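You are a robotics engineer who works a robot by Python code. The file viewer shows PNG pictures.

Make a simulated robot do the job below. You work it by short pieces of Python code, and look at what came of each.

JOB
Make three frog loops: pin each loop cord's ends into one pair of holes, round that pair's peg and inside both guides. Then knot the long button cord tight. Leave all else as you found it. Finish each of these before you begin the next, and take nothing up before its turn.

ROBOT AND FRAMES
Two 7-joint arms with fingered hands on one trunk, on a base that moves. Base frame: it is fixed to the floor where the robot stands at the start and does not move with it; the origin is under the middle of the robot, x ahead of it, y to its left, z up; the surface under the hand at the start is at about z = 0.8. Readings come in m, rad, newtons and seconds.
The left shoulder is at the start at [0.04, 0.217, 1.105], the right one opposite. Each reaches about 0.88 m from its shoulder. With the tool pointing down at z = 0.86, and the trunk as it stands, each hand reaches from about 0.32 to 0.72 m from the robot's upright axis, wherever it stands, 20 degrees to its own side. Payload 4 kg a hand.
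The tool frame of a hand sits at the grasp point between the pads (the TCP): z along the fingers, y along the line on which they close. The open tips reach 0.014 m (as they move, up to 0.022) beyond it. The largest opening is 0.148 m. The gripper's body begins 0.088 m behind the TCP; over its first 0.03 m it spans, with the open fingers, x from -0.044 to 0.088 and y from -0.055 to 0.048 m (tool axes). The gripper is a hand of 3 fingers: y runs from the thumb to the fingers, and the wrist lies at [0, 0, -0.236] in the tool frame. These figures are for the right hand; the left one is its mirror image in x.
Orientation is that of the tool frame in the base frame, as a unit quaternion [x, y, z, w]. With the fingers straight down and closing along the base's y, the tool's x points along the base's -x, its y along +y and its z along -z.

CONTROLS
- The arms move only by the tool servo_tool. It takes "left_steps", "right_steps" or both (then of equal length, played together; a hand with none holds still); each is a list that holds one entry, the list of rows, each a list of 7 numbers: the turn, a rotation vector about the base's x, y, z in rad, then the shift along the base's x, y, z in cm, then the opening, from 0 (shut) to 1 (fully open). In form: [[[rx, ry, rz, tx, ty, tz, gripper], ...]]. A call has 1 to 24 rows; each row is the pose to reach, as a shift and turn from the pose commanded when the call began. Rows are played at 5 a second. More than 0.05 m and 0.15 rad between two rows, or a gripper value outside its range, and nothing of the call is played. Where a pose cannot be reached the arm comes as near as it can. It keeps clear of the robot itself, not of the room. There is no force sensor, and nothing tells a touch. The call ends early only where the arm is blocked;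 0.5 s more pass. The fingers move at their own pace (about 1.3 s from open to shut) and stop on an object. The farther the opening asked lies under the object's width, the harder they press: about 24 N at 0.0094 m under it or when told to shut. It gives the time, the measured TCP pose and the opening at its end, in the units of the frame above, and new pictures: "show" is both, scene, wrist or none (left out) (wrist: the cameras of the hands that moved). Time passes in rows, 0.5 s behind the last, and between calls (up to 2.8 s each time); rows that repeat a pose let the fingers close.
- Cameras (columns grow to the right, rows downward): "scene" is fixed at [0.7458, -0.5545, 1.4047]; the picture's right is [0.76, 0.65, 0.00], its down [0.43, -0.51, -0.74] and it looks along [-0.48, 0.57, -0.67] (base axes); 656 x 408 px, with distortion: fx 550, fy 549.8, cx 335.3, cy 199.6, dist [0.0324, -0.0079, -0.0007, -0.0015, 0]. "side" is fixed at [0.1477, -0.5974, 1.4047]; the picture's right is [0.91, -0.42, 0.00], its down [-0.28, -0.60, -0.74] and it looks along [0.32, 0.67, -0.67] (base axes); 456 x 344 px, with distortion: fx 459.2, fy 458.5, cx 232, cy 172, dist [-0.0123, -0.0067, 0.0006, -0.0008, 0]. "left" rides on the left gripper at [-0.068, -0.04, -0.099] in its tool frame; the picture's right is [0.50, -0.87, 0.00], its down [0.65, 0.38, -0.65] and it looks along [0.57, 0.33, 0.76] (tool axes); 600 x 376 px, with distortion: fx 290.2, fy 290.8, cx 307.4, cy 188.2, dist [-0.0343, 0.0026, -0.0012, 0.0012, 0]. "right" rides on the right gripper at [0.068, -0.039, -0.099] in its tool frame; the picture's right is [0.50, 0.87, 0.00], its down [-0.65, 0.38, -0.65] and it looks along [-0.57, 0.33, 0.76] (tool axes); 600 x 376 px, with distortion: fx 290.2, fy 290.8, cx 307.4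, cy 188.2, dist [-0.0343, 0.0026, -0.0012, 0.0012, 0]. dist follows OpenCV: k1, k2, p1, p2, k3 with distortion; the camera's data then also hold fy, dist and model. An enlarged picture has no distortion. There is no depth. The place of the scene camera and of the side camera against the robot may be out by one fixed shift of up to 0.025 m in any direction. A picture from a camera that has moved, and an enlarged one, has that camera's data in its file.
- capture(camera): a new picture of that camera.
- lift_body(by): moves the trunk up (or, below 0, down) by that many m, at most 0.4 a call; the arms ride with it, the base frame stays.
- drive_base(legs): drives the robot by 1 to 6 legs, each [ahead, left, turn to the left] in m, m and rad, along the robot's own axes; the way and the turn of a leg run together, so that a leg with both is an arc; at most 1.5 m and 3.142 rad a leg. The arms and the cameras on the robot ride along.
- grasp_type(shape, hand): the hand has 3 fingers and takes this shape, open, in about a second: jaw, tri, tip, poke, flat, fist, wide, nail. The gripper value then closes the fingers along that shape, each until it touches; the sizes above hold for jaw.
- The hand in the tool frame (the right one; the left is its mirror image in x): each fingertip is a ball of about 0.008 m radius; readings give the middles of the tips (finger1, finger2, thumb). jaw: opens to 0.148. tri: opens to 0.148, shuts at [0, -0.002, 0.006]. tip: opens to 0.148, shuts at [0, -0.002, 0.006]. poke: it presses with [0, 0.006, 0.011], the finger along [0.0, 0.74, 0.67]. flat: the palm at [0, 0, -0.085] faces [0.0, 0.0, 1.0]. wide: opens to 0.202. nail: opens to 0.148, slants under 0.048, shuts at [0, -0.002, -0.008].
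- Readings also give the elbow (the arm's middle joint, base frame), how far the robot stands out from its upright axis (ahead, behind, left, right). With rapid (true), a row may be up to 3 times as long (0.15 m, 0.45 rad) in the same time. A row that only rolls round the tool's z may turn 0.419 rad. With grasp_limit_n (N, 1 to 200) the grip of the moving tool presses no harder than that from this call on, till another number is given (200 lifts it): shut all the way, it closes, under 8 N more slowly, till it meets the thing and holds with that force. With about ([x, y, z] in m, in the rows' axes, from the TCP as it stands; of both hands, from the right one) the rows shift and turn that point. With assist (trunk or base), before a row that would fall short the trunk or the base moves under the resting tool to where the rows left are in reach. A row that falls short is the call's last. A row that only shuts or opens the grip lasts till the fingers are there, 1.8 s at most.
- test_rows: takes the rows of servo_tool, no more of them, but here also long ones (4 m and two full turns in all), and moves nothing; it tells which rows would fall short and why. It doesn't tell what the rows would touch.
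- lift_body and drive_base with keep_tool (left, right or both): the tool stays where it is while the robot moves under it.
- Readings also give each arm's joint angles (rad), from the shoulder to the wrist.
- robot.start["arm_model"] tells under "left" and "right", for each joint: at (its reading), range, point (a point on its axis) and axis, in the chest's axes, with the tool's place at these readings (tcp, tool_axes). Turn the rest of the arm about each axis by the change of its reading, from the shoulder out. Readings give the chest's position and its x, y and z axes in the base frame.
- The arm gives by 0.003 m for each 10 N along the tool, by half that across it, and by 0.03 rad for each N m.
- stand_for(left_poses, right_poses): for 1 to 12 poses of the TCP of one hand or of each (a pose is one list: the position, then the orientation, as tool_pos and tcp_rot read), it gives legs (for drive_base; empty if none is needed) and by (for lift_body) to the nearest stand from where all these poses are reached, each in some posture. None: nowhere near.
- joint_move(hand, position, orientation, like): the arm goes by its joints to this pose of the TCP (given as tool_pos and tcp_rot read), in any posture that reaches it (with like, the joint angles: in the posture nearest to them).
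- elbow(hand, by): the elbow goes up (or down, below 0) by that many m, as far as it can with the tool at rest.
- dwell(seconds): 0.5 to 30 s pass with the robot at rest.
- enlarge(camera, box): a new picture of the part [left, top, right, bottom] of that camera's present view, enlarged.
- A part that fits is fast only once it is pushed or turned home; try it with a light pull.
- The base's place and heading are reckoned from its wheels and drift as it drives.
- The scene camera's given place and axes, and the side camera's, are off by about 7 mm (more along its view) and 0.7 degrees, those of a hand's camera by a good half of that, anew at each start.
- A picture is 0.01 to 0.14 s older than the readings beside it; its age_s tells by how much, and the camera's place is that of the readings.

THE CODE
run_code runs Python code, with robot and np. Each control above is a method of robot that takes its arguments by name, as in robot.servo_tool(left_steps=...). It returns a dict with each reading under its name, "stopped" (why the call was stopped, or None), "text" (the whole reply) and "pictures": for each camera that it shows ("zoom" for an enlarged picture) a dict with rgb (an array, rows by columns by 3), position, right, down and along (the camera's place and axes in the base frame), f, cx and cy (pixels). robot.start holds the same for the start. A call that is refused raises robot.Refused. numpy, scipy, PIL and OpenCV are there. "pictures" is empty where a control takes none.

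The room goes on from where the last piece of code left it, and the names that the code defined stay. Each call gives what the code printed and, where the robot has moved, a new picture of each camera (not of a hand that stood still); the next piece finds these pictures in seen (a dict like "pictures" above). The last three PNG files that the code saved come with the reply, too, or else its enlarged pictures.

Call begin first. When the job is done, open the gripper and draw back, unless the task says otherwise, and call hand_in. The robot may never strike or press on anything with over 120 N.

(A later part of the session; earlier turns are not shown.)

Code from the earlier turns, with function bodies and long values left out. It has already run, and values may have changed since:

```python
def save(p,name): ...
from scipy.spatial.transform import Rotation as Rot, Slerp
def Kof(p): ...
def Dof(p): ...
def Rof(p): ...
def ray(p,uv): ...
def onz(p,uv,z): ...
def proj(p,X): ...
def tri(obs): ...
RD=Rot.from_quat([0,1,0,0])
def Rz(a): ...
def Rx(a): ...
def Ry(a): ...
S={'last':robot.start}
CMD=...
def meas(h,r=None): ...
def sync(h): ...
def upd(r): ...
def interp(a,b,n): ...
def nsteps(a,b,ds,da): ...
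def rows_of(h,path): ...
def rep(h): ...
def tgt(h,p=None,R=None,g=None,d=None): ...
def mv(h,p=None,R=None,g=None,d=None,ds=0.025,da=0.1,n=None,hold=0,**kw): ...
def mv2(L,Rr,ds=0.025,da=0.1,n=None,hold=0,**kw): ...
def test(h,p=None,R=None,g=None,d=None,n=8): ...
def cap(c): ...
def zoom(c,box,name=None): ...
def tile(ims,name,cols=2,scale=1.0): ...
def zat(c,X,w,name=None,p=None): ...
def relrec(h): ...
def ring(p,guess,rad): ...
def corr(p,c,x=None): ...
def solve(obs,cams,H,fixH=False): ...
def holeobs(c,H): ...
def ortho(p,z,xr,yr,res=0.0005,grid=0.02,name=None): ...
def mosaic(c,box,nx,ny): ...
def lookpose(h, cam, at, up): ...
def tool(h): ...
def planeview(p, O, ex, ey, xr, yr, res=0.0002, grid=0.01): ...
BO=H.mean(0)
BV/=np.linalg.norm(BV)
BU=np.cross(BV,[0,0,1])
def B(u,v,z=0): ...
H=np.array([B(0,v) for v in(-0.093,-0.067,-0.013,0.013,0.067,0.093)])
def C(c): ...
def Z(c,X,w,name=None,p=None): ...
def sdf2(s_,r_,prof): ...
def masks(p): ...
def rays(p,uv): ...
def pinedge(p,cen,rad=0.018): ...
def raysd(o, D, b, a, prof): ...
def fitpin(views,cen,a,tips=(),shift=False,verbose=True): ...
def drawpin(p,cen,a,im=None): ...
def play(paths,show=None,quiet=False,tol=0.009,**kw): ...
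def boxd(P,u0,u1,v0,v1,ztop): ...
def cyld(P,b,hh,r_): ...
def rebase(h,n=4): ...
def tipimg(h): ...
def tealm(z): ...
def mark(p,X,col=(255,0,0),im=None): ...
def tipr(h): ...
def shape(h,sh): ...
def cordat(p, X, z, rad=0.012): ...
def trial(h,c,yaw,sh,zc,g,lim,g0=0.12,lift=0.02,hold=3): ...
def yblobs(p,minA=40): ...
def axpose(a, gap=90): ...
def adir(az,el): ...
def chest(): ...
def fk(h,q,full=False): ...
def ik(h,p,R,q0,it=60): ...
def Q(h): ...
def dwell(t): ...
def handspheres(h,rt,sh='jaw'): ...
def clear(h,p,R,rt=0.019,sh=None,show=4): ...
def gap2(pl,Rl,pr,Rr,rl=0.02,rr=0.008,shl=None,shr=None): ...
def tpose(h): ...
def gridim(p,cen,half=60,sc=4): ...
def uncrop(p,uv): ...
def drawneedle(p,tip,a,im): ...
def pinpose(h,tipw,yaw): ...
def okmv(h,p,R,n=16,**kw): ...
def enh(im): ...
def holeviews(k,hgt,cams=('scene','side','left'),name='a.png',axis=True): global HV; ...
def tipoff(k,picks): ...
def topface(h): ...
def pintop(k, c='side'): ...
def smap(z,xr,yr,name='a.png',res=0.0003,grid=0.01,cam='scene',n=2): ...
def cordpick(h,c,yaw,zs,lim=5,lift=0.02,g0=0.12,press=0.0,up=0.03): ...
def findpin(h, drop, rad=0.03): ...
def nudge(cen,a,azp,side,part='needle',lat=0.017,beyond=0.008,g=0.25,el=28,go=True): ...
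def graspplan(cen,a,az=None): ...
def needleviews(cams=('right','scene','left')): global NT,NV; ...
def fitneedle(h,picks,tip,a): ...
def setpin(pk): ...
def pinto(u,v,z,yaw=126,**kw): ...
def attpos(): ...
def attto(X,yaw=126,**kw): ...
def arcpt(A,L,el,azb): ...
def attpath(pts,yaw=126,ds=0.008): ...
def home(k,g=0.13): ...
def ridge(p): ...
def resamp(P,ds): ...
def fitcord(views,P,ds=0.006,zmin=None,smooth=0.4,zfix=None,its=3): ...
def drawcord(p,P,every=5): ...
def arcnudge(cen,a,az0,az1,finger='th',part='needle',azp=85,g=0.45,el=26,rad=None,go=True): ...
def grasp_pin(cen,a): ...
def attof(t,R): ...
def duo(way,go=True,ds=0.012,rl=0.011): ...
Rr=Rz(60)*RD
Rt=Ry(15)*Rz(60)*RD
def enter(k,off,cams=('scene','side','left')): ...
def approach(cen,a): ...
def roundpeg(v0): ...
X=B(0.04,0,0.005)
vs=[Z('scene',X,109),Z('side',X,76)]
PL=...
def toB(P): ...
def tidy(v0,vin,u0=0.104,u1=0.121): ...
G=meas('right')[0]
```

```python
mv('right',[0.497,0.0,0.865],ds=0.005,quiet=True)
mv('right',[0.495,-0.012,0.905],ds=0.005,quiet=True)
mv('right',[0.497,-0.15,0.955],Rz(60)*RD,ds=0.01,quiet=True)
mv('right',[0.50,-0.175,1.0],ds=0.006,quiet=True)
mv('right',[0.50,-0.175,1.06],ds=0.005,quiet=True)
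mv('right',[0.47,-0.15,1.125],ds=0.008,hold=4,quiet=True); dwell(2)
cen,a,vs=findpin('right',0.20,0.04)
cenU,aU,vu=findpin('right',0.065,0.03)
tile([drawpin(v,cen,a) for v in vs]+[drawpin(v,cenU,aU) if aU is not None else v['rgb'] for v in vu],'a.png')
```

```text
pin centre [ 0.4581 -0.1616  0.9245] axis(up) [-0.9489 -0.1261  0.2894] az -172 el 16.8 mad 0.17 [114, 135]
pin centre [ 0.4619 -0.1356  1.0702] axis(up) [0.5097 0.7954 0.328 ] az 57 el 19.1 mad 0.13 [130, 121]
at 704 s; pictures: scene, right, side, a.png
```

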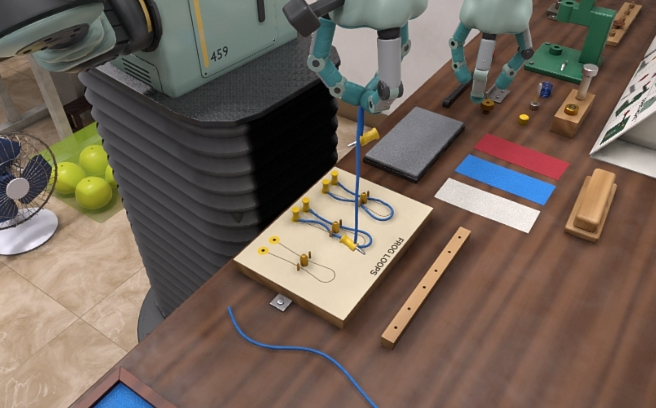

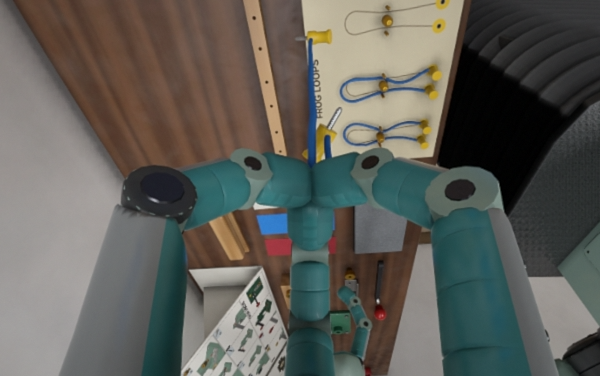

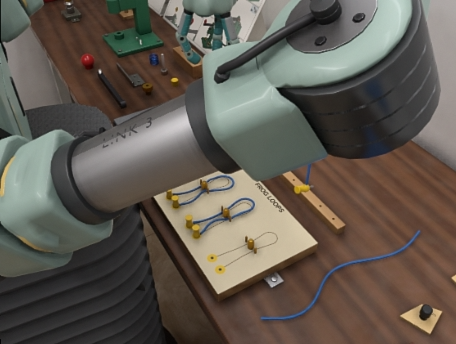

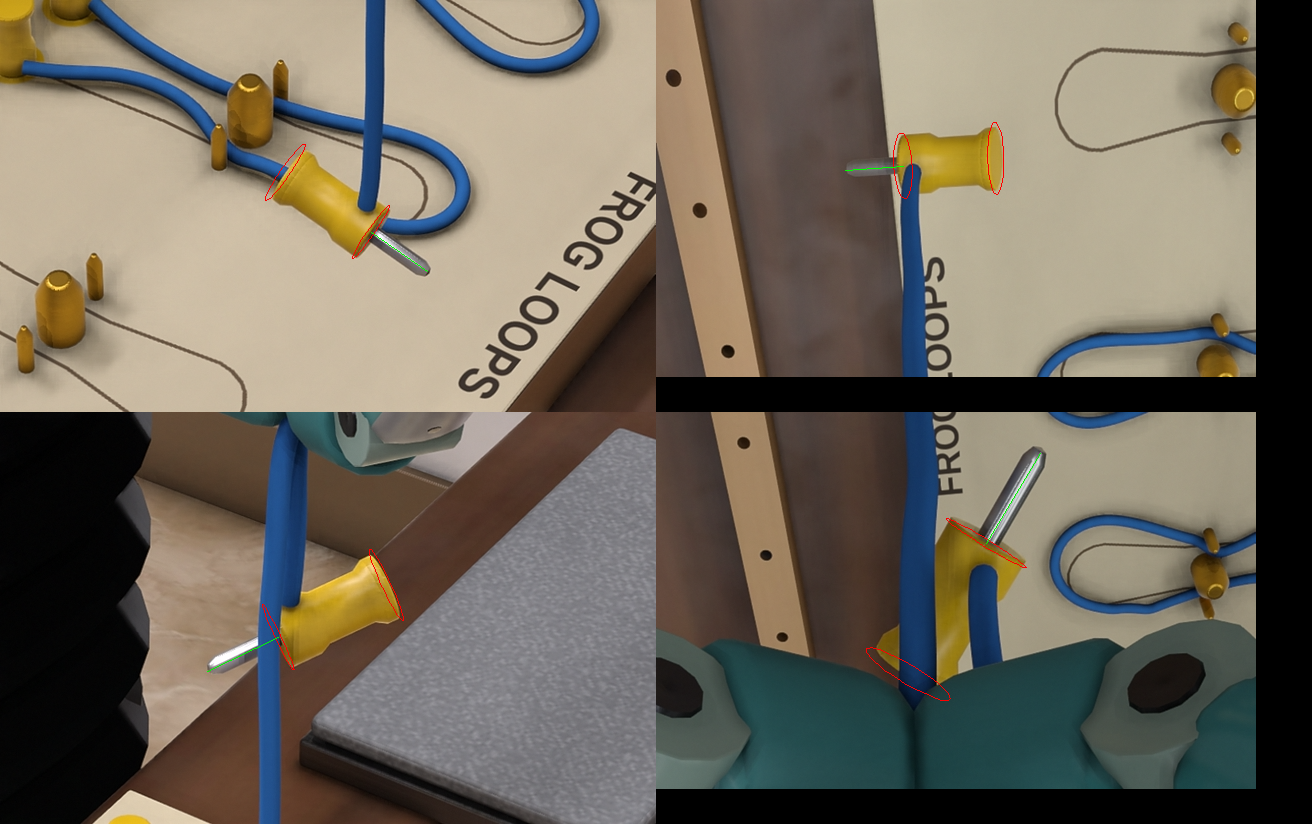

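```python
arcnudge(cen,a,66,-38)
cen,a,vs=findpin('right',0.20,0.04)
tile([drawpin(v,cen,a) for v in vs],'a.png')
```

```text
(153.8, 'palm', 'f2j') [('board', 25.9, 'f1m')]
(145.7, 'palm', 'f2j') [('board', 25.9, 'f1m')]
(138.4, 'palm', 'f2j') [('board', 25.9, 'f1m')]
(131.2, 'palm', 'f2j') [('board', 25.9, 'f1m')]
pin centre [ 0.4663 -0.1524  0.923 ] axis(up) [0.042  0.9556 0.2918] az 87 el 17.0 mad 0.15 [101, 105]
at 717 s; pictures: scene, left, side, a.png
```

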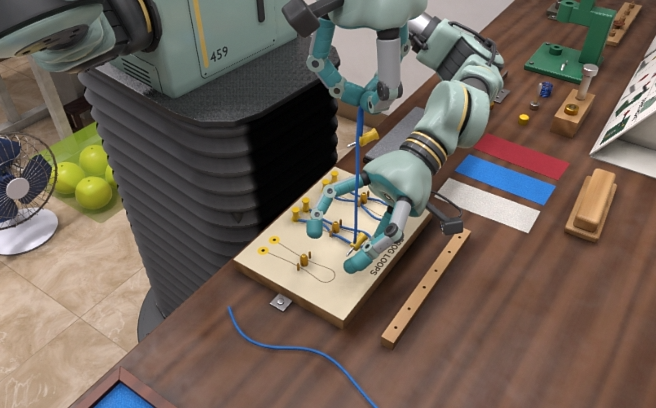

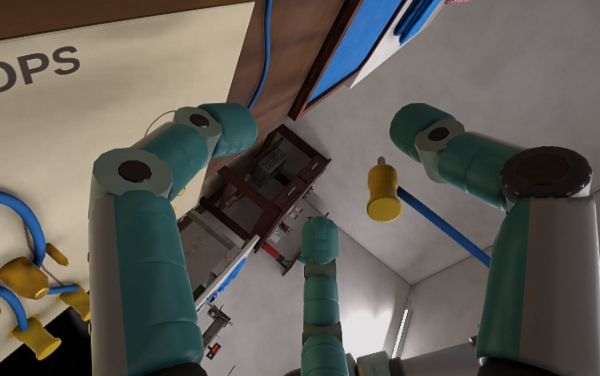

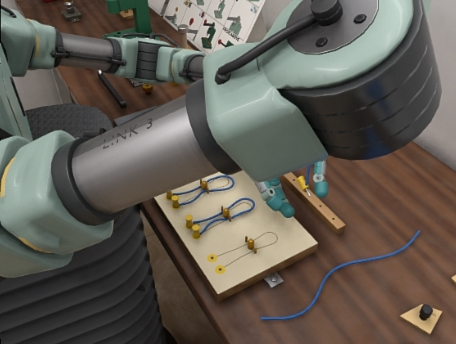

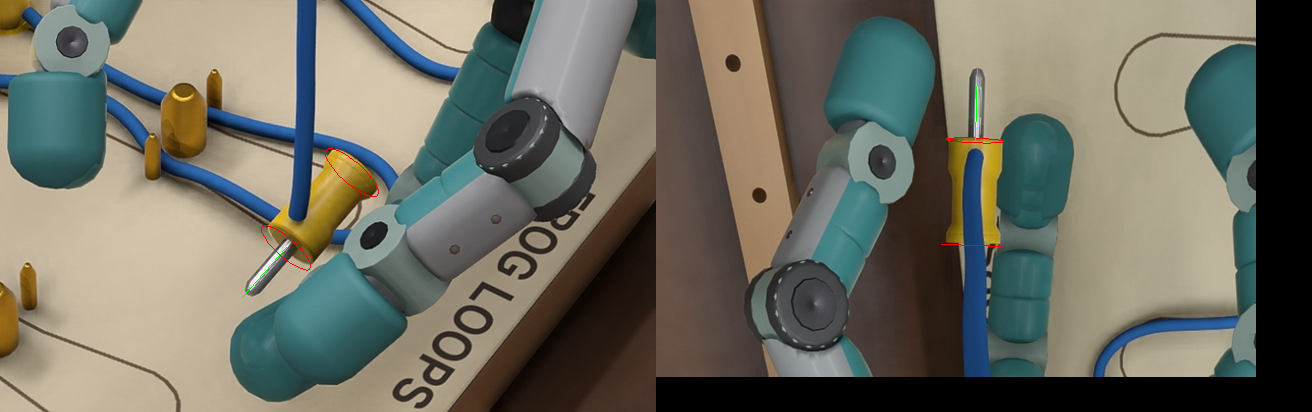

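```python
grasp_pin(cen,a)
```

```text
pin centre [ 0.4657 -0.1508  0.9207] axis(up) [0.0123 0.9572 0.2893] az 89 el 16.8 mad 0.5 [106, 105, 93]
(137.2, 'palm', 'f2j') [('board', 50.6, 'f1m'), ('table', 71.3, 'f1m')]
pin centre [ 0.4662 -0.1506  0.9225] axis(up) [0.0138 0.9458 0.3245] az 89 el 18.9 mad 0.6 [127, 132, 93]
pin in tool [ 0.669  -1.1193  9.192 ] [-0.0112  0.0125  0.9999]
left pos [ 0.4657 -0.1432  0.9256] err mm [-0.8 -0.2  0.1] rot err deg [0.1 0.  0.2] w 0.004 t 724.2
(array([ 8.5, 10.8,  7.8]), array([6.2, 4.7, 4.8]), 0.004)
at 725 s; pictures: scene, left, side, a.png
```

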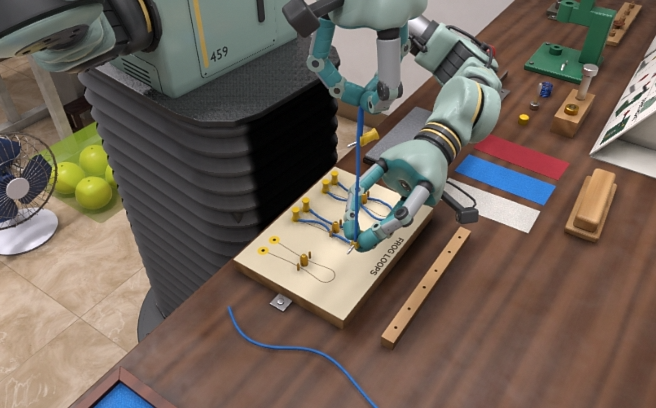

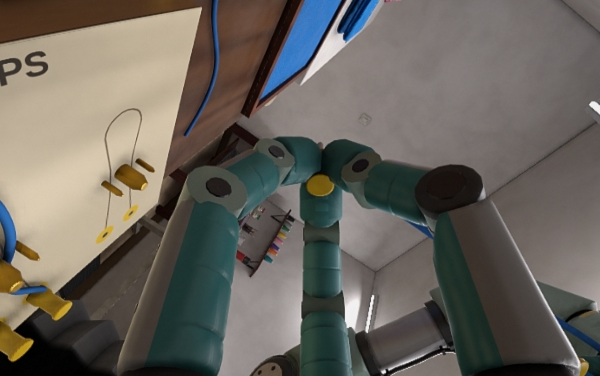

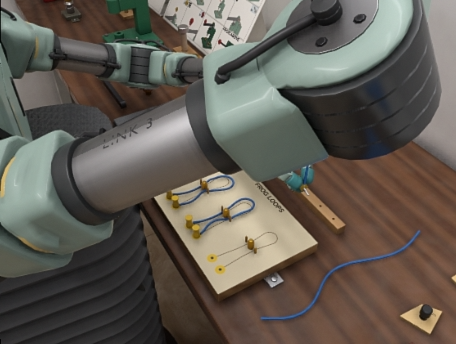

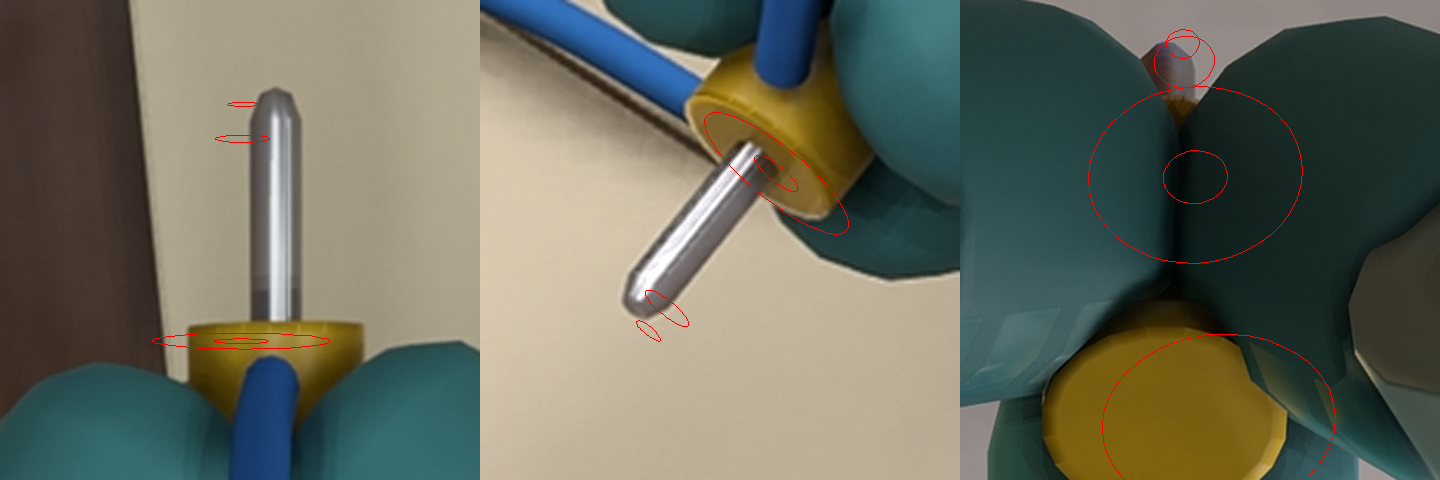

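```python
setpin([((275,91),(276,326)),((155,308),(281,156)),((206,55),(205,420))])
w1=pinpose('left',[0.42,-0.15,0.89],156); wm=Slerp([0,1],Rot.concatenate([CMD['left'][1],w1[1]]))(0.5)
WAY=[((CMD['left'][0]+[-0.015,0,0],CMD['left'][1]),([0.525,-0.18,1.06],Rr)),(([0.425,-0.14,0.925],wm),([0.55,-0.19,1.0],Rr)),(pinpose('left',[0.39,-0.15,0.885],156),([0.54,-0.18,0.96],Rt)),(pinpose('left',H[1]+[0,0,0.04],156),([0.466,-0.165,0.922],Rt))]
duo(WAY)
pinto(0.0,-0.067,0.013,156,ds=0.008,quiet=True)
pinto(0.0,-0.067,0.005,156,ds=0.003,hold=2)
holeviews(1,0.005,cams=('scene','right','left'))
```

```text
tip in tool [ 0.9525  1.6073 31.3714] axis [ 0.0441 -0.0306  0.9986] res [ 0.3 -0.5 -0.4  0.5 -0.5  0.1  0.4  0.   0.1 -0.2 -0.1  0.3  0.   0.3 -0.4  0.6 -0.7  0.  -0.5]
gap (103.9, 'thm', 'f2j') cord 0.19
gap (96.8, 'thm', 'f2j') cord 0.153
gap (61.1, 'palm', 'f1m') cord 0.157
gap (61.4, 'palm', 'f1m') cord 0.157
every row is in reach
left pos [ 0.3099 -0.1494  0.8933] err mm [-1. -1.  1.] rot err deg [ 0.   0.  -0.1] w 0.0046 t 736.8
right pos [ 0.4649 -0.1672  0.9209] err mm [-1.1 -2.2 -1.1] rot err deg [ 0.2 -0.4 -0.4] w 0.0002 t 736.8
left pos [ 0.3106 -0.1491  0.8578] err mm [-0.3 -0.7  0.5] rot err deg [ 0.2  0.2 -0.3] w 0.0041 t 740.8
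scene no ring [0. 0.] px/mm 20.2
right no ring [0. 0.] px/mm 20.1
left no ring [0. 0.] px/mm 20.1
at 741 s; pictures: scene, right, left, side, a.png
```

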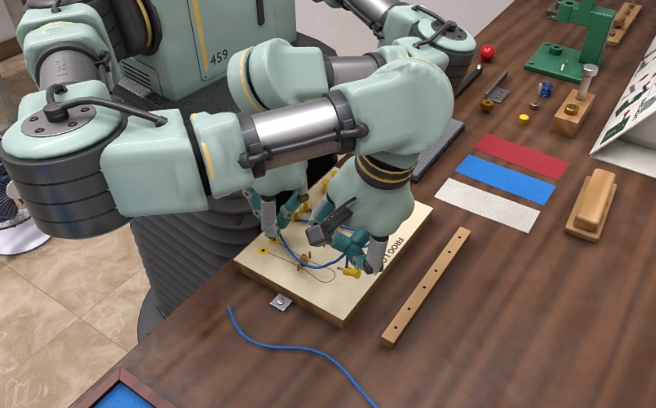

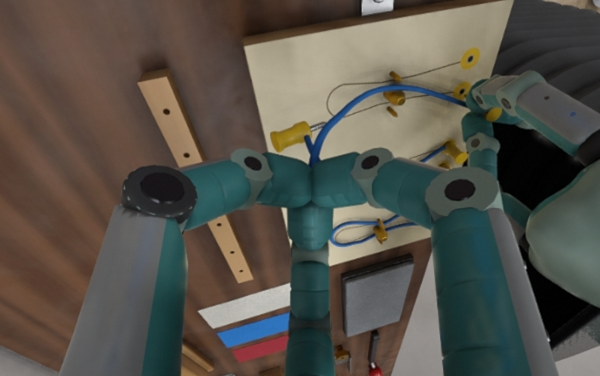

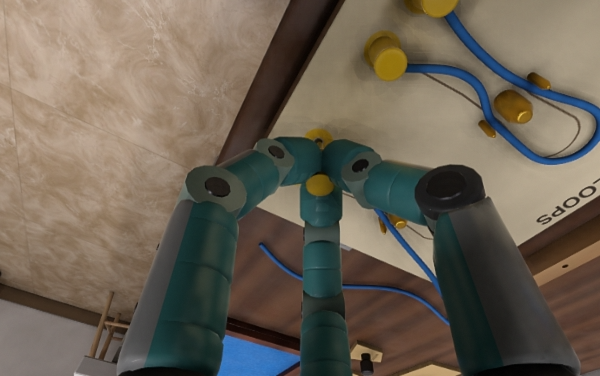

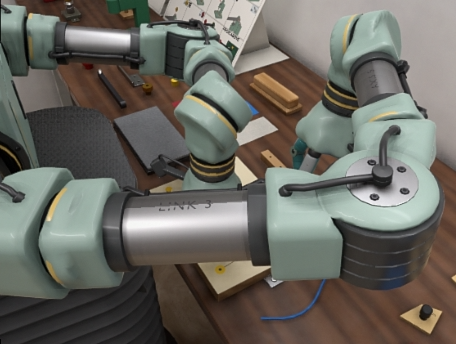

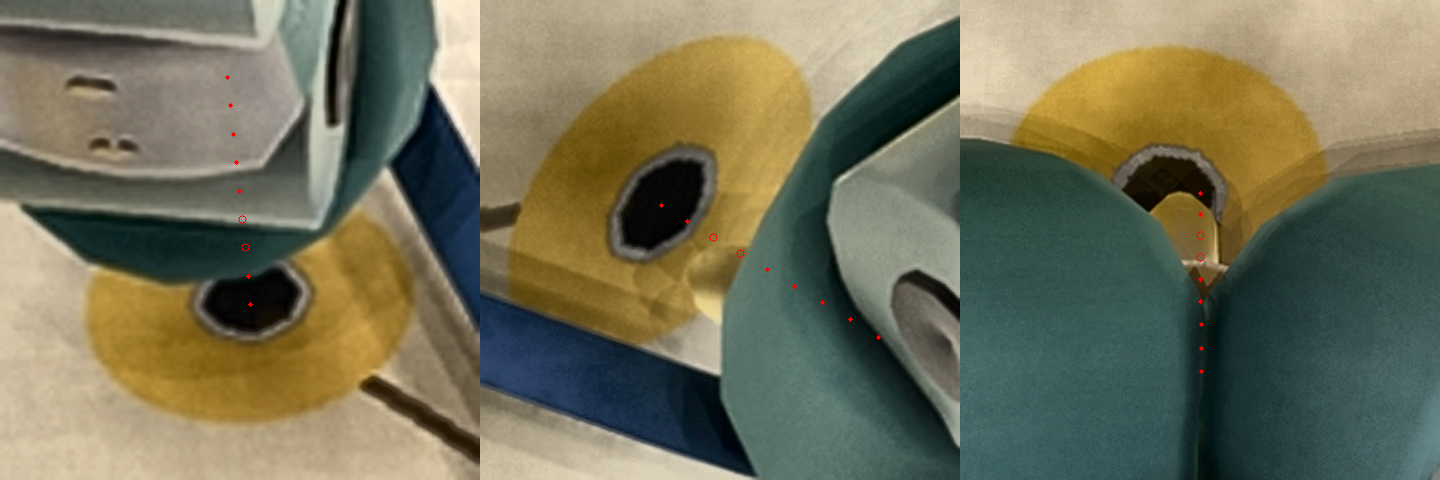

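```python
off=tipoff(1,[(None,None),((183,202),(223,270)),((210,196),(221,208))])
enter(1,off,('scene','right','left'))
```

```text
tip - hole mm [-0.4   1.77  3.84] [0.25 0.25]
left pos [ 0.3114 -0.1509  0.8502] err mm [ 0.1 -0.7 -0.3] rot err deg [ 0.3  0.2 -0.3] w 0.005 t 744.0
scene no ring [0. 0.] px/mm 20.2
right no ring [0. 0.] px/mm 20.1
left no ring [0. 0.] px/mm 20.1
at 744 s; pictures: scene, left, side, a.png
```

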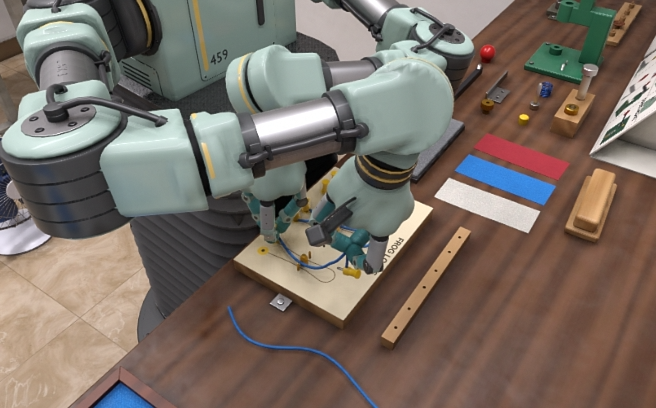

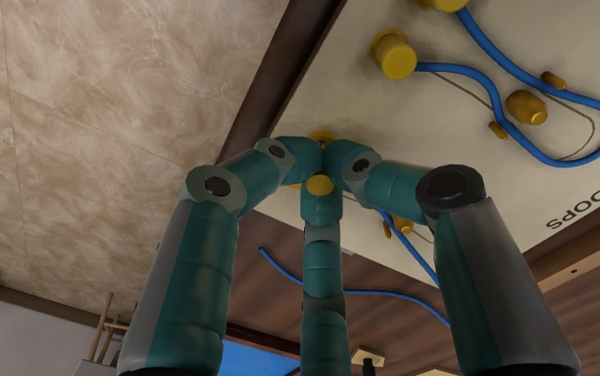

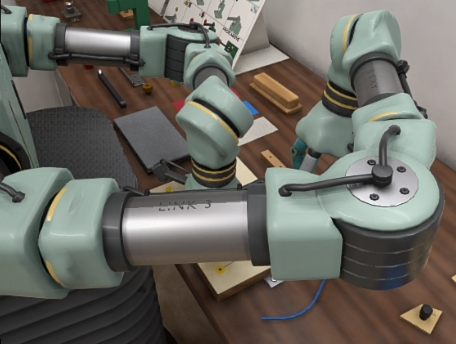

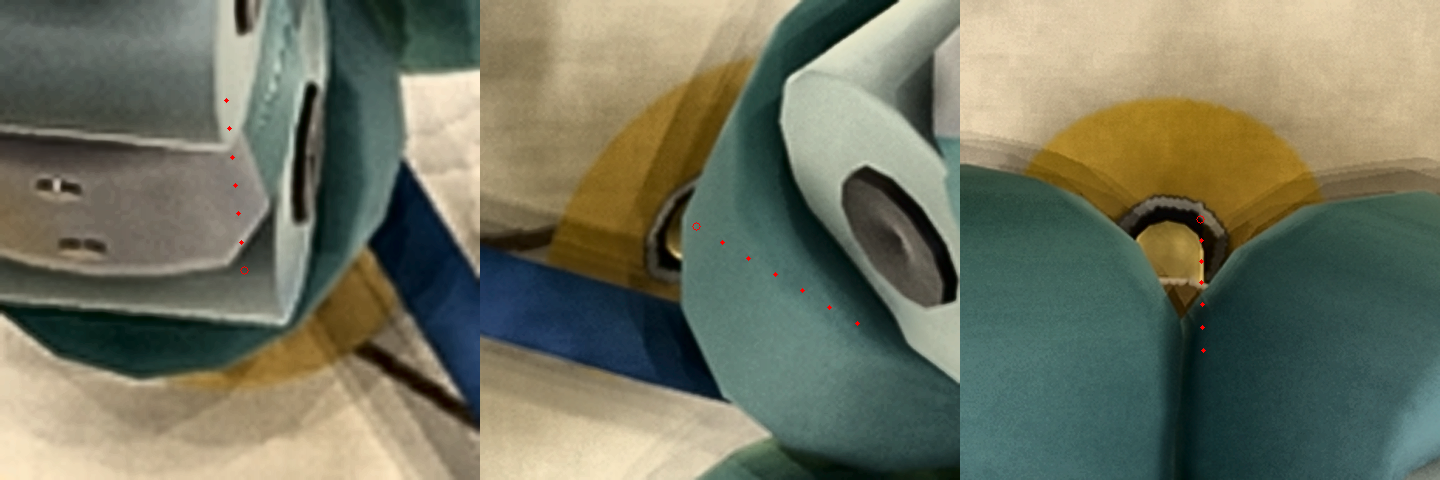

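```python
home(1)
mv('left',[0.325,-0.09,0.93],quiet=True); print(gap2(*meas('left'),*meas('right')))
okmv('left',[0.38,0.06,0.97],Rz(156)*RD,quiet=True)
print(pintop(1,'scene'))
mv('right',[0.435,-0.162,0.955],Rz(60)*RD,ds=0.005,da=0.03,quiet=True)
mv('right',[0.425,-0.162,0.972],ds=0.004,hold=4,quiet=True); dwell(1)
cen,a,vs=findpin('right',0.056,0.03)
tile([drawpin(v,cen,a) for v in vs],'a.png')
```

```text
sunk 4.6 err [ 0.3 -1.2  1.1] [8.8 9.  7.3]
sunk 7.2 err [0.3 0.7 3.5] [8.8 9.  7.3]
sunk 11.1 err [-0.9 -0.4  2.6] [8.8 9.  7.3]
sunk 11.3 err [-0.9 -0.4  3.9] [8.8 9.  7.3]
sunk 11.4 err [-0.9 -0.4  5.3] [8.8 9.  7.3]
(70.8, 'palm', 'palm')
21.2
pin centre [ 0.4239 -0.1567  0.9181] axis(up) [0.9727 0.0837 0.2166] az 5 el 12.5 mad 0.28 [114, 97]
at 765 s; pictures: scene, right, left, side, a.png
```

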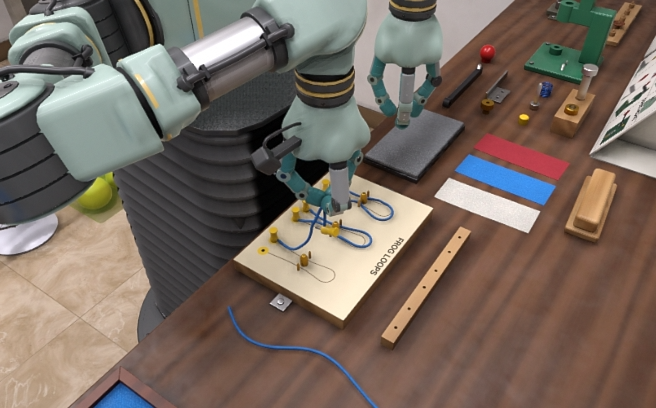

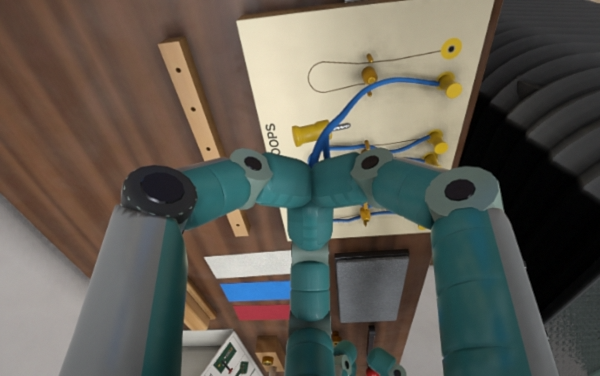

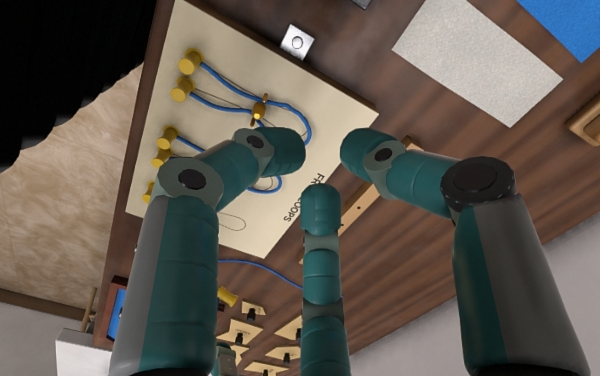

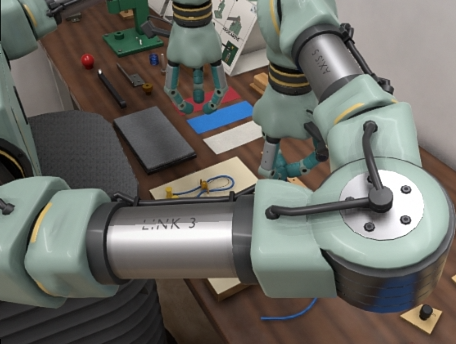

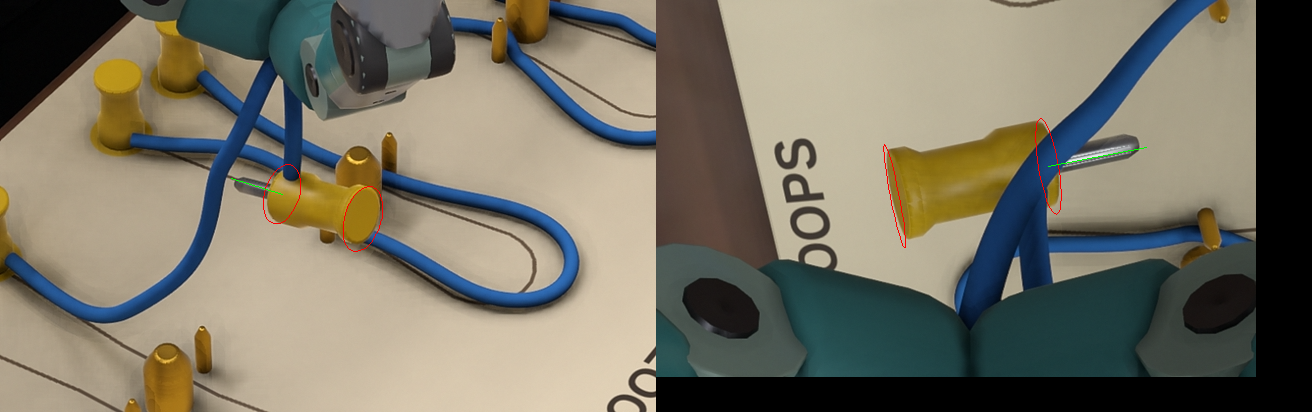

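```python
okmv('left',[0.46,-0.02,0.95],axpose(adir(75,35),-30),g=0.25,quiet=True)
vs=[Z('scene',cen,109),Z('right',cen,160),Z('left',cen,100)]
cen,a=fitpin(vs,cen,a)
o=nudge(cen,a,78,+1,beyond=0.006)
vs=[Z('scene',cen,109),Z('right',cen,160),Z('left',cen,160)]
cen2,a2=fitpin(vs,cen+[-0.005,0.007,0],adir(65,17))
tile([drawpin(v,cen2,a2) for v in vs],'a.png')
```

```text
pin centre [ 0.4238 -0.1558  0.9167] axis(up) [0.957  0.0576 0.2843] az 3 el 16.5 mad 0.27 [113, 102, 108]
(49.7, 'f2m', 'f2j') [('board', 37.5, 'f1m'), ('table', 58.2, 'f1m')]
(22.8, 'palm', 'f2m') [('board', 37.5, 'f1m'), ('peg0', 46.4, 'f1tip')]
pin centre [ 0.42   -0.148   0.9142] axis(up) [0.5078 0.758  0.4094] az 56 el 24.2 mad 0.45 [116, 60, 128]
at 778 s; pictures: scene, left, side, a.png
```

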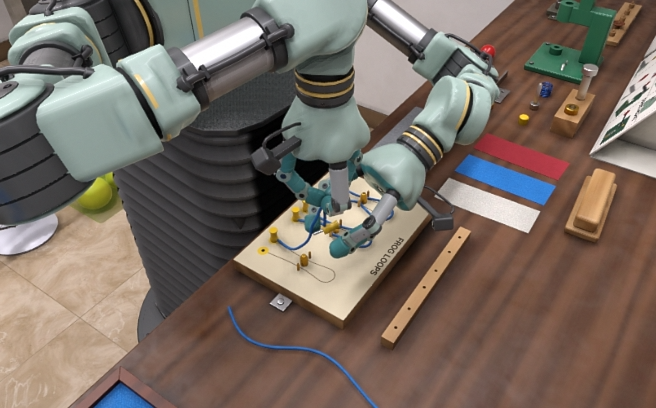

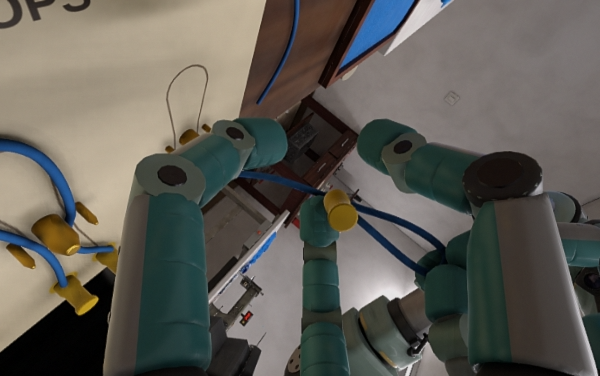

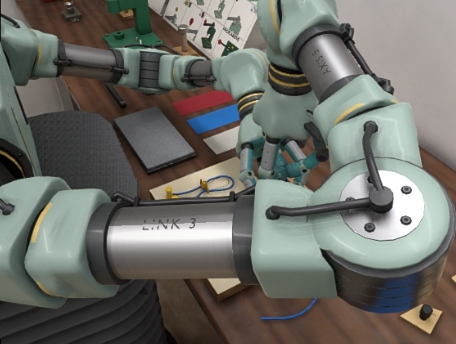

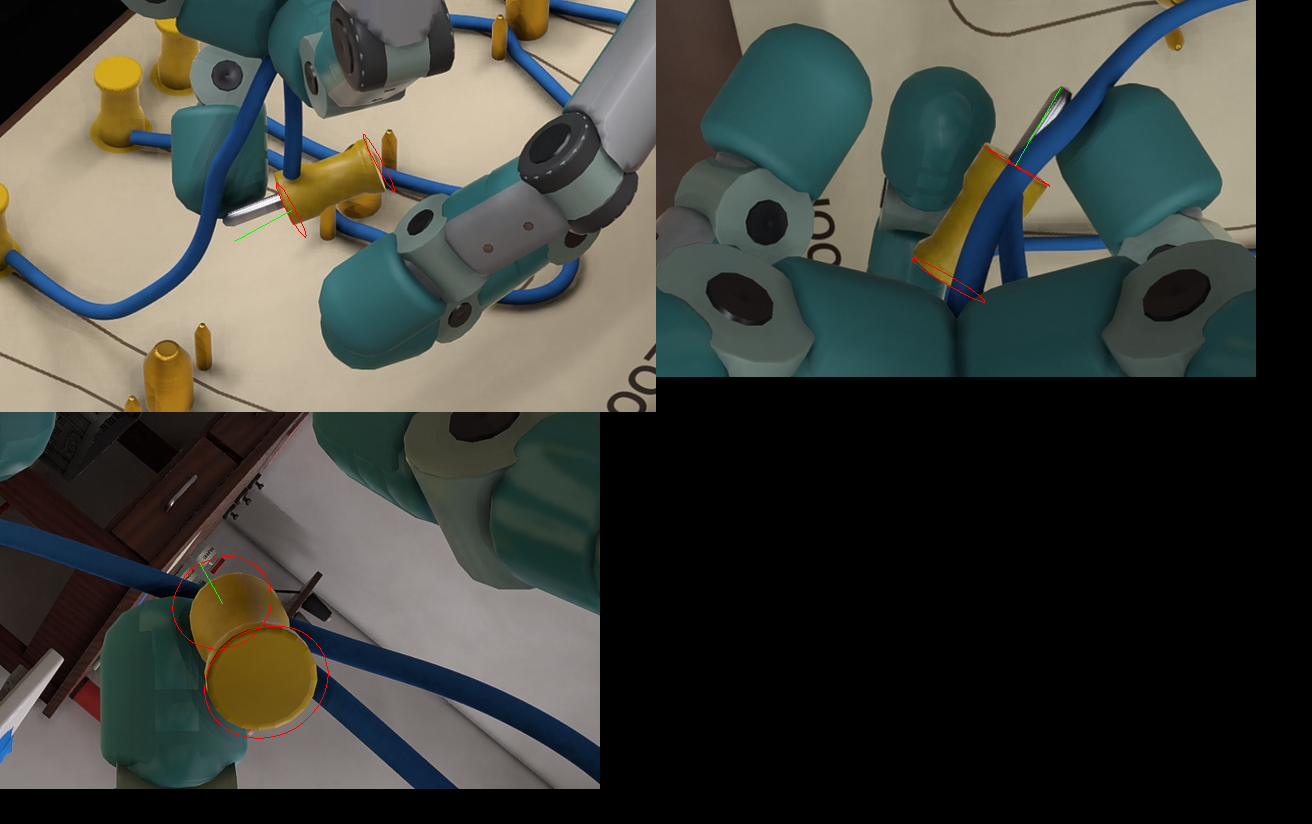

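```python
mv('left',d=adir(78,10)*0.012+adir(168,0)*0.002,ds=0.004,hold=3,quiet=True)
grasp_pin(cen2+[0,0,0.002],adir(55,17))
```

```text
pin centre [ 0.4199 -0.1482  0.915 ] axis(up) [0.4925 0.7848 0.3762] az 58 el 22.1 mad 0.35 [108, 75, 95]
(28.7, 'thd', 'thtip') [('board', 44.1, 'f1m'), ('peg0', 58.1, 'f1tip')]
pin centre [ 0.4198 -0.1482  0.9141] axis(up) [0.4912 0.8106 0.3189] az 59 el 18.6 mad 0.25 [92, 114, 104]
pin in tool [-0.0146 -0.3769  9.5287] [-0.0151 -0.002   0.9999]
left pos [ 0.4245 -0.1418  0.9196] err mm [-0.  -0.2  1.3] rot err deg [-0.4 -0.3  0.2] w 0.0036 t 787.2
(array([ 9.1, 10.1,  7.3]), array([5.4, 5.2, 5.2]), 0.0036)
at 787 s; pictures: scene, left, side, a.png
```

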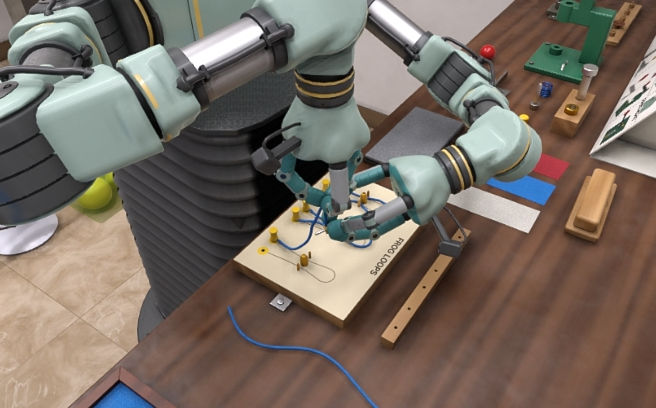

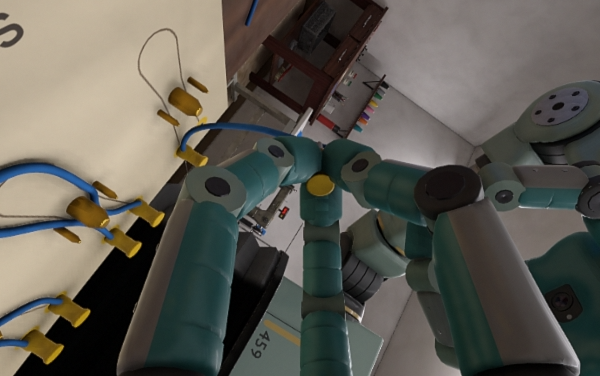

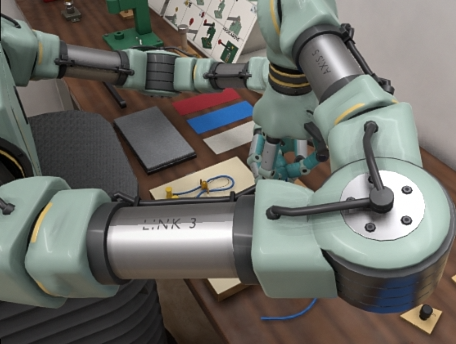

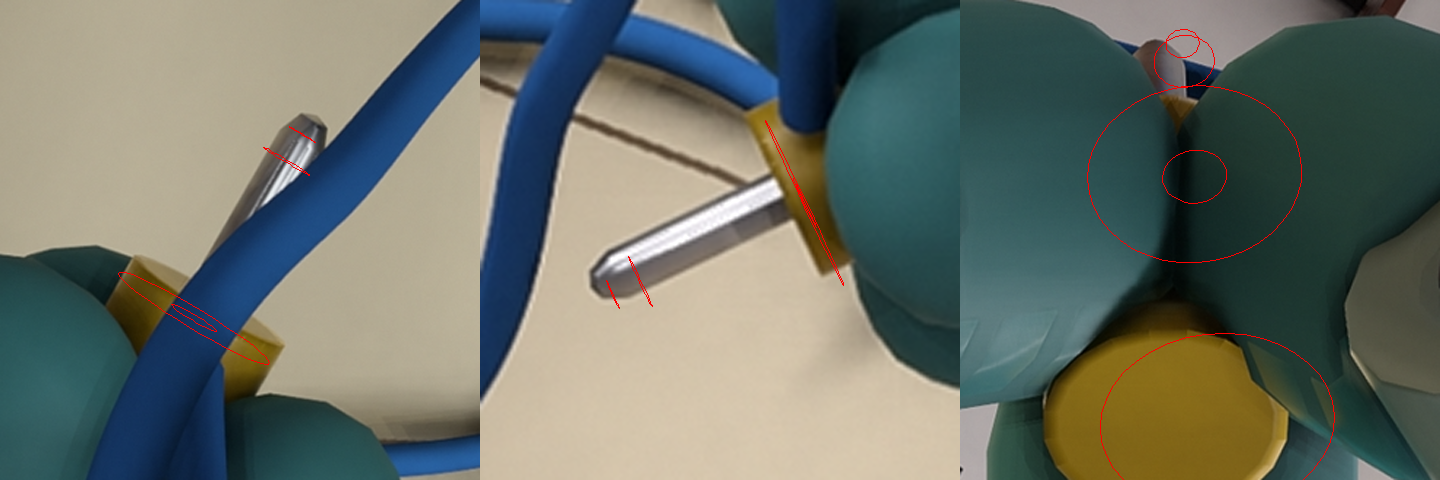

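```python
setpin([((313,121),(209,302)),((116,285),(304,194)),((196,53),(206,422))])
mv('right',g=0.15,hold=2,quiet=True)
mv('right',d=[0.0,-0.03,0.04],quiet=True)
mv('right',[0.42,-0.45,1.03],Rz(60)*RD,quiet=True)
A5=B(0.007,-0.067,0.0035)
okmv('left',*pinpose('left',B(0.14,-0.07,0.10),126),ds=0.012,da=0.08,quiet=True)
attto(arcpt(A5,0.235,55,-4),ds=0.012,quiet=True)
attto(arcpt(A5,0.247,55,-4),ds=0.004,hold=2)
tile([Z('scene',B(0.07,-0.08,0.08),220),Z('left',B(0.065,-0.08,0.03),200)],'a.png')
```

```text
tip in tool [ 0.1494  1.8345 32.1775] axis [ 0.0213 -0.0183  0.9996] res [ 0.8 -0.1 -0.6  0.2 -0.8 -0.4  0.8  0.5  0.  -0.6 -0.   0.6 -0.  -0.7 -0.4  0.  -0.4  0.   0.2]
left pos [ 0.4547 -0.1444  1.0427] err mm [ 0.8 -2.1  1. ] rot err deg [ 0.1 -0.  -0.4] w 0.0033 t 802.3
at 802 s; pictures: scene, right, left, side, a.png
```

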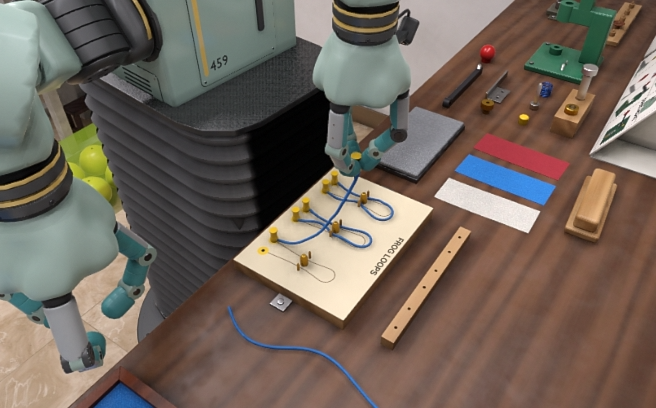

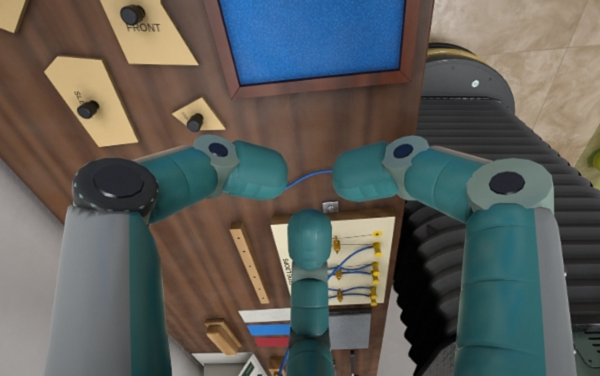

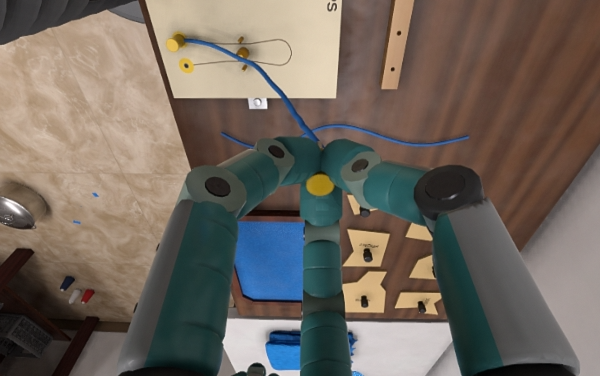

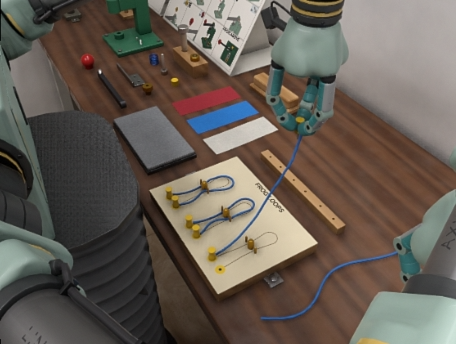

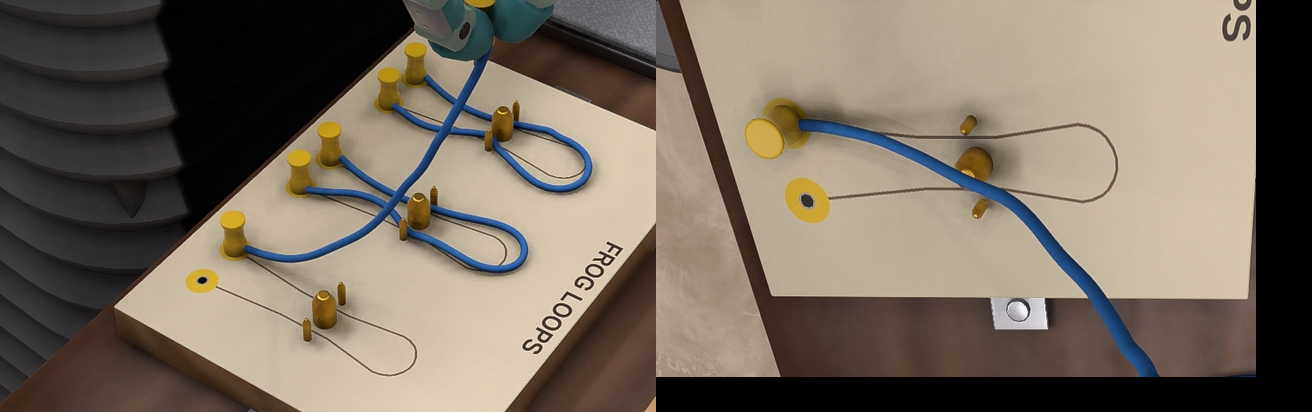

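```python
attto(arcpt(A5,0.255,55,-3.5),ds=0.003,hold=1,quiet=True)
for el in(47,39,31,25): attto(arcpt(A5,0.255,el,-3.5),ds=0.01,quiet=True)
for el in(19,13,7): attto(arcpt(A5,0.254,el,-4.4),ds=0.008,quiet=True)
attto(arcpt(A5,0.247,7,-4.4),ds=0.004,hold=2)
tile([Z('scene',B(0.065,-0.08,0.01),109),Z('side',B(0.065,-0.08,0.01),80)],'a.png')
```

```text
left pos [ 0.5574 -0.1416  0.8694] err mm [-0.  -0.4 -0. ] rot err deg [ 0.1 -0.  -0.4] w 0.0033 t 814.2
at 814 s; pictures: scene, left, side, a.png
```

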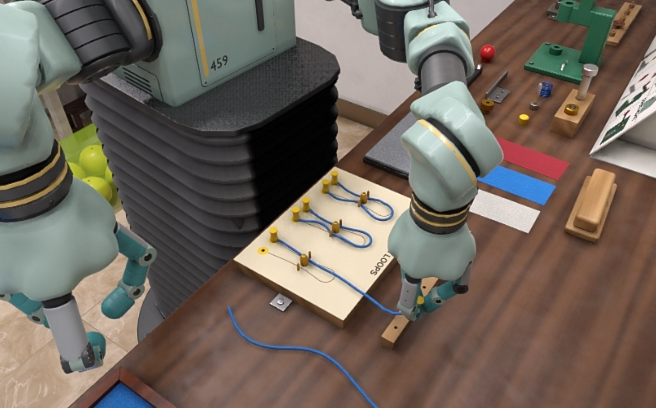

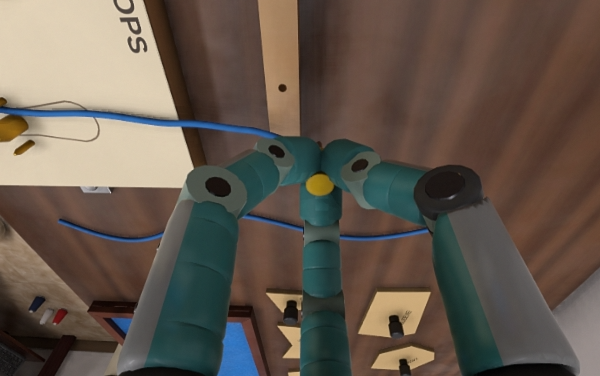

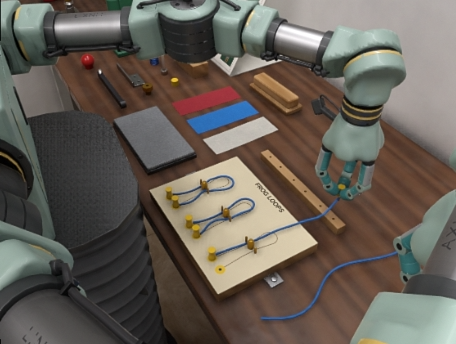

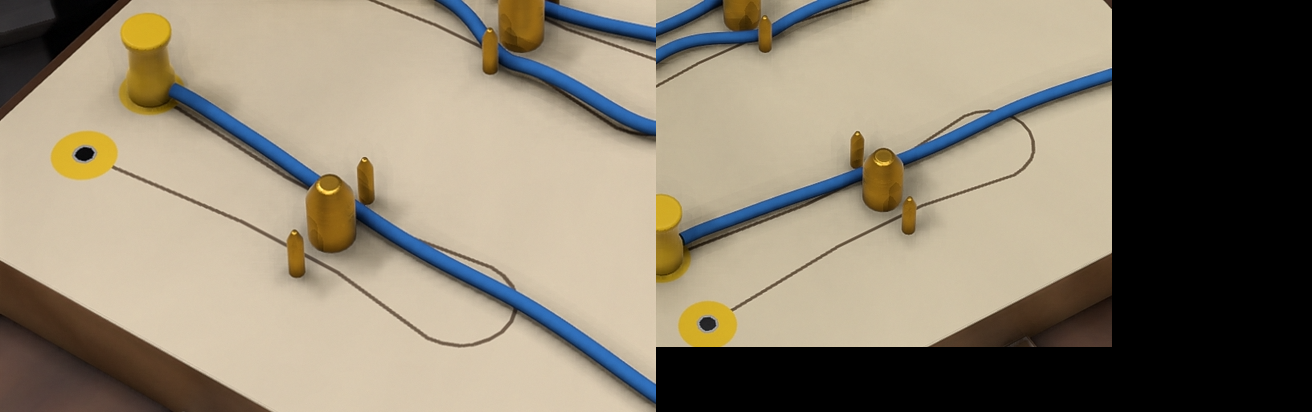

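```python
roundpeg(-0.08)
```

```text
left pos [ 0.4315 -0.1986  0.8867] err mm [ 0.6 -0.7  0.9] rot err deg [ 0.1 -0.  -0.4] w 0.0044 t 821.5
left pos [ 0.3452 -0.1555  0.8892] err mm [-1.2  0.3  1.4] rot err deg [ 0.1 -0.  -0.4] w 0.0033 t 824.8
at 825 s; pictures: scene, left, side, a.png
```

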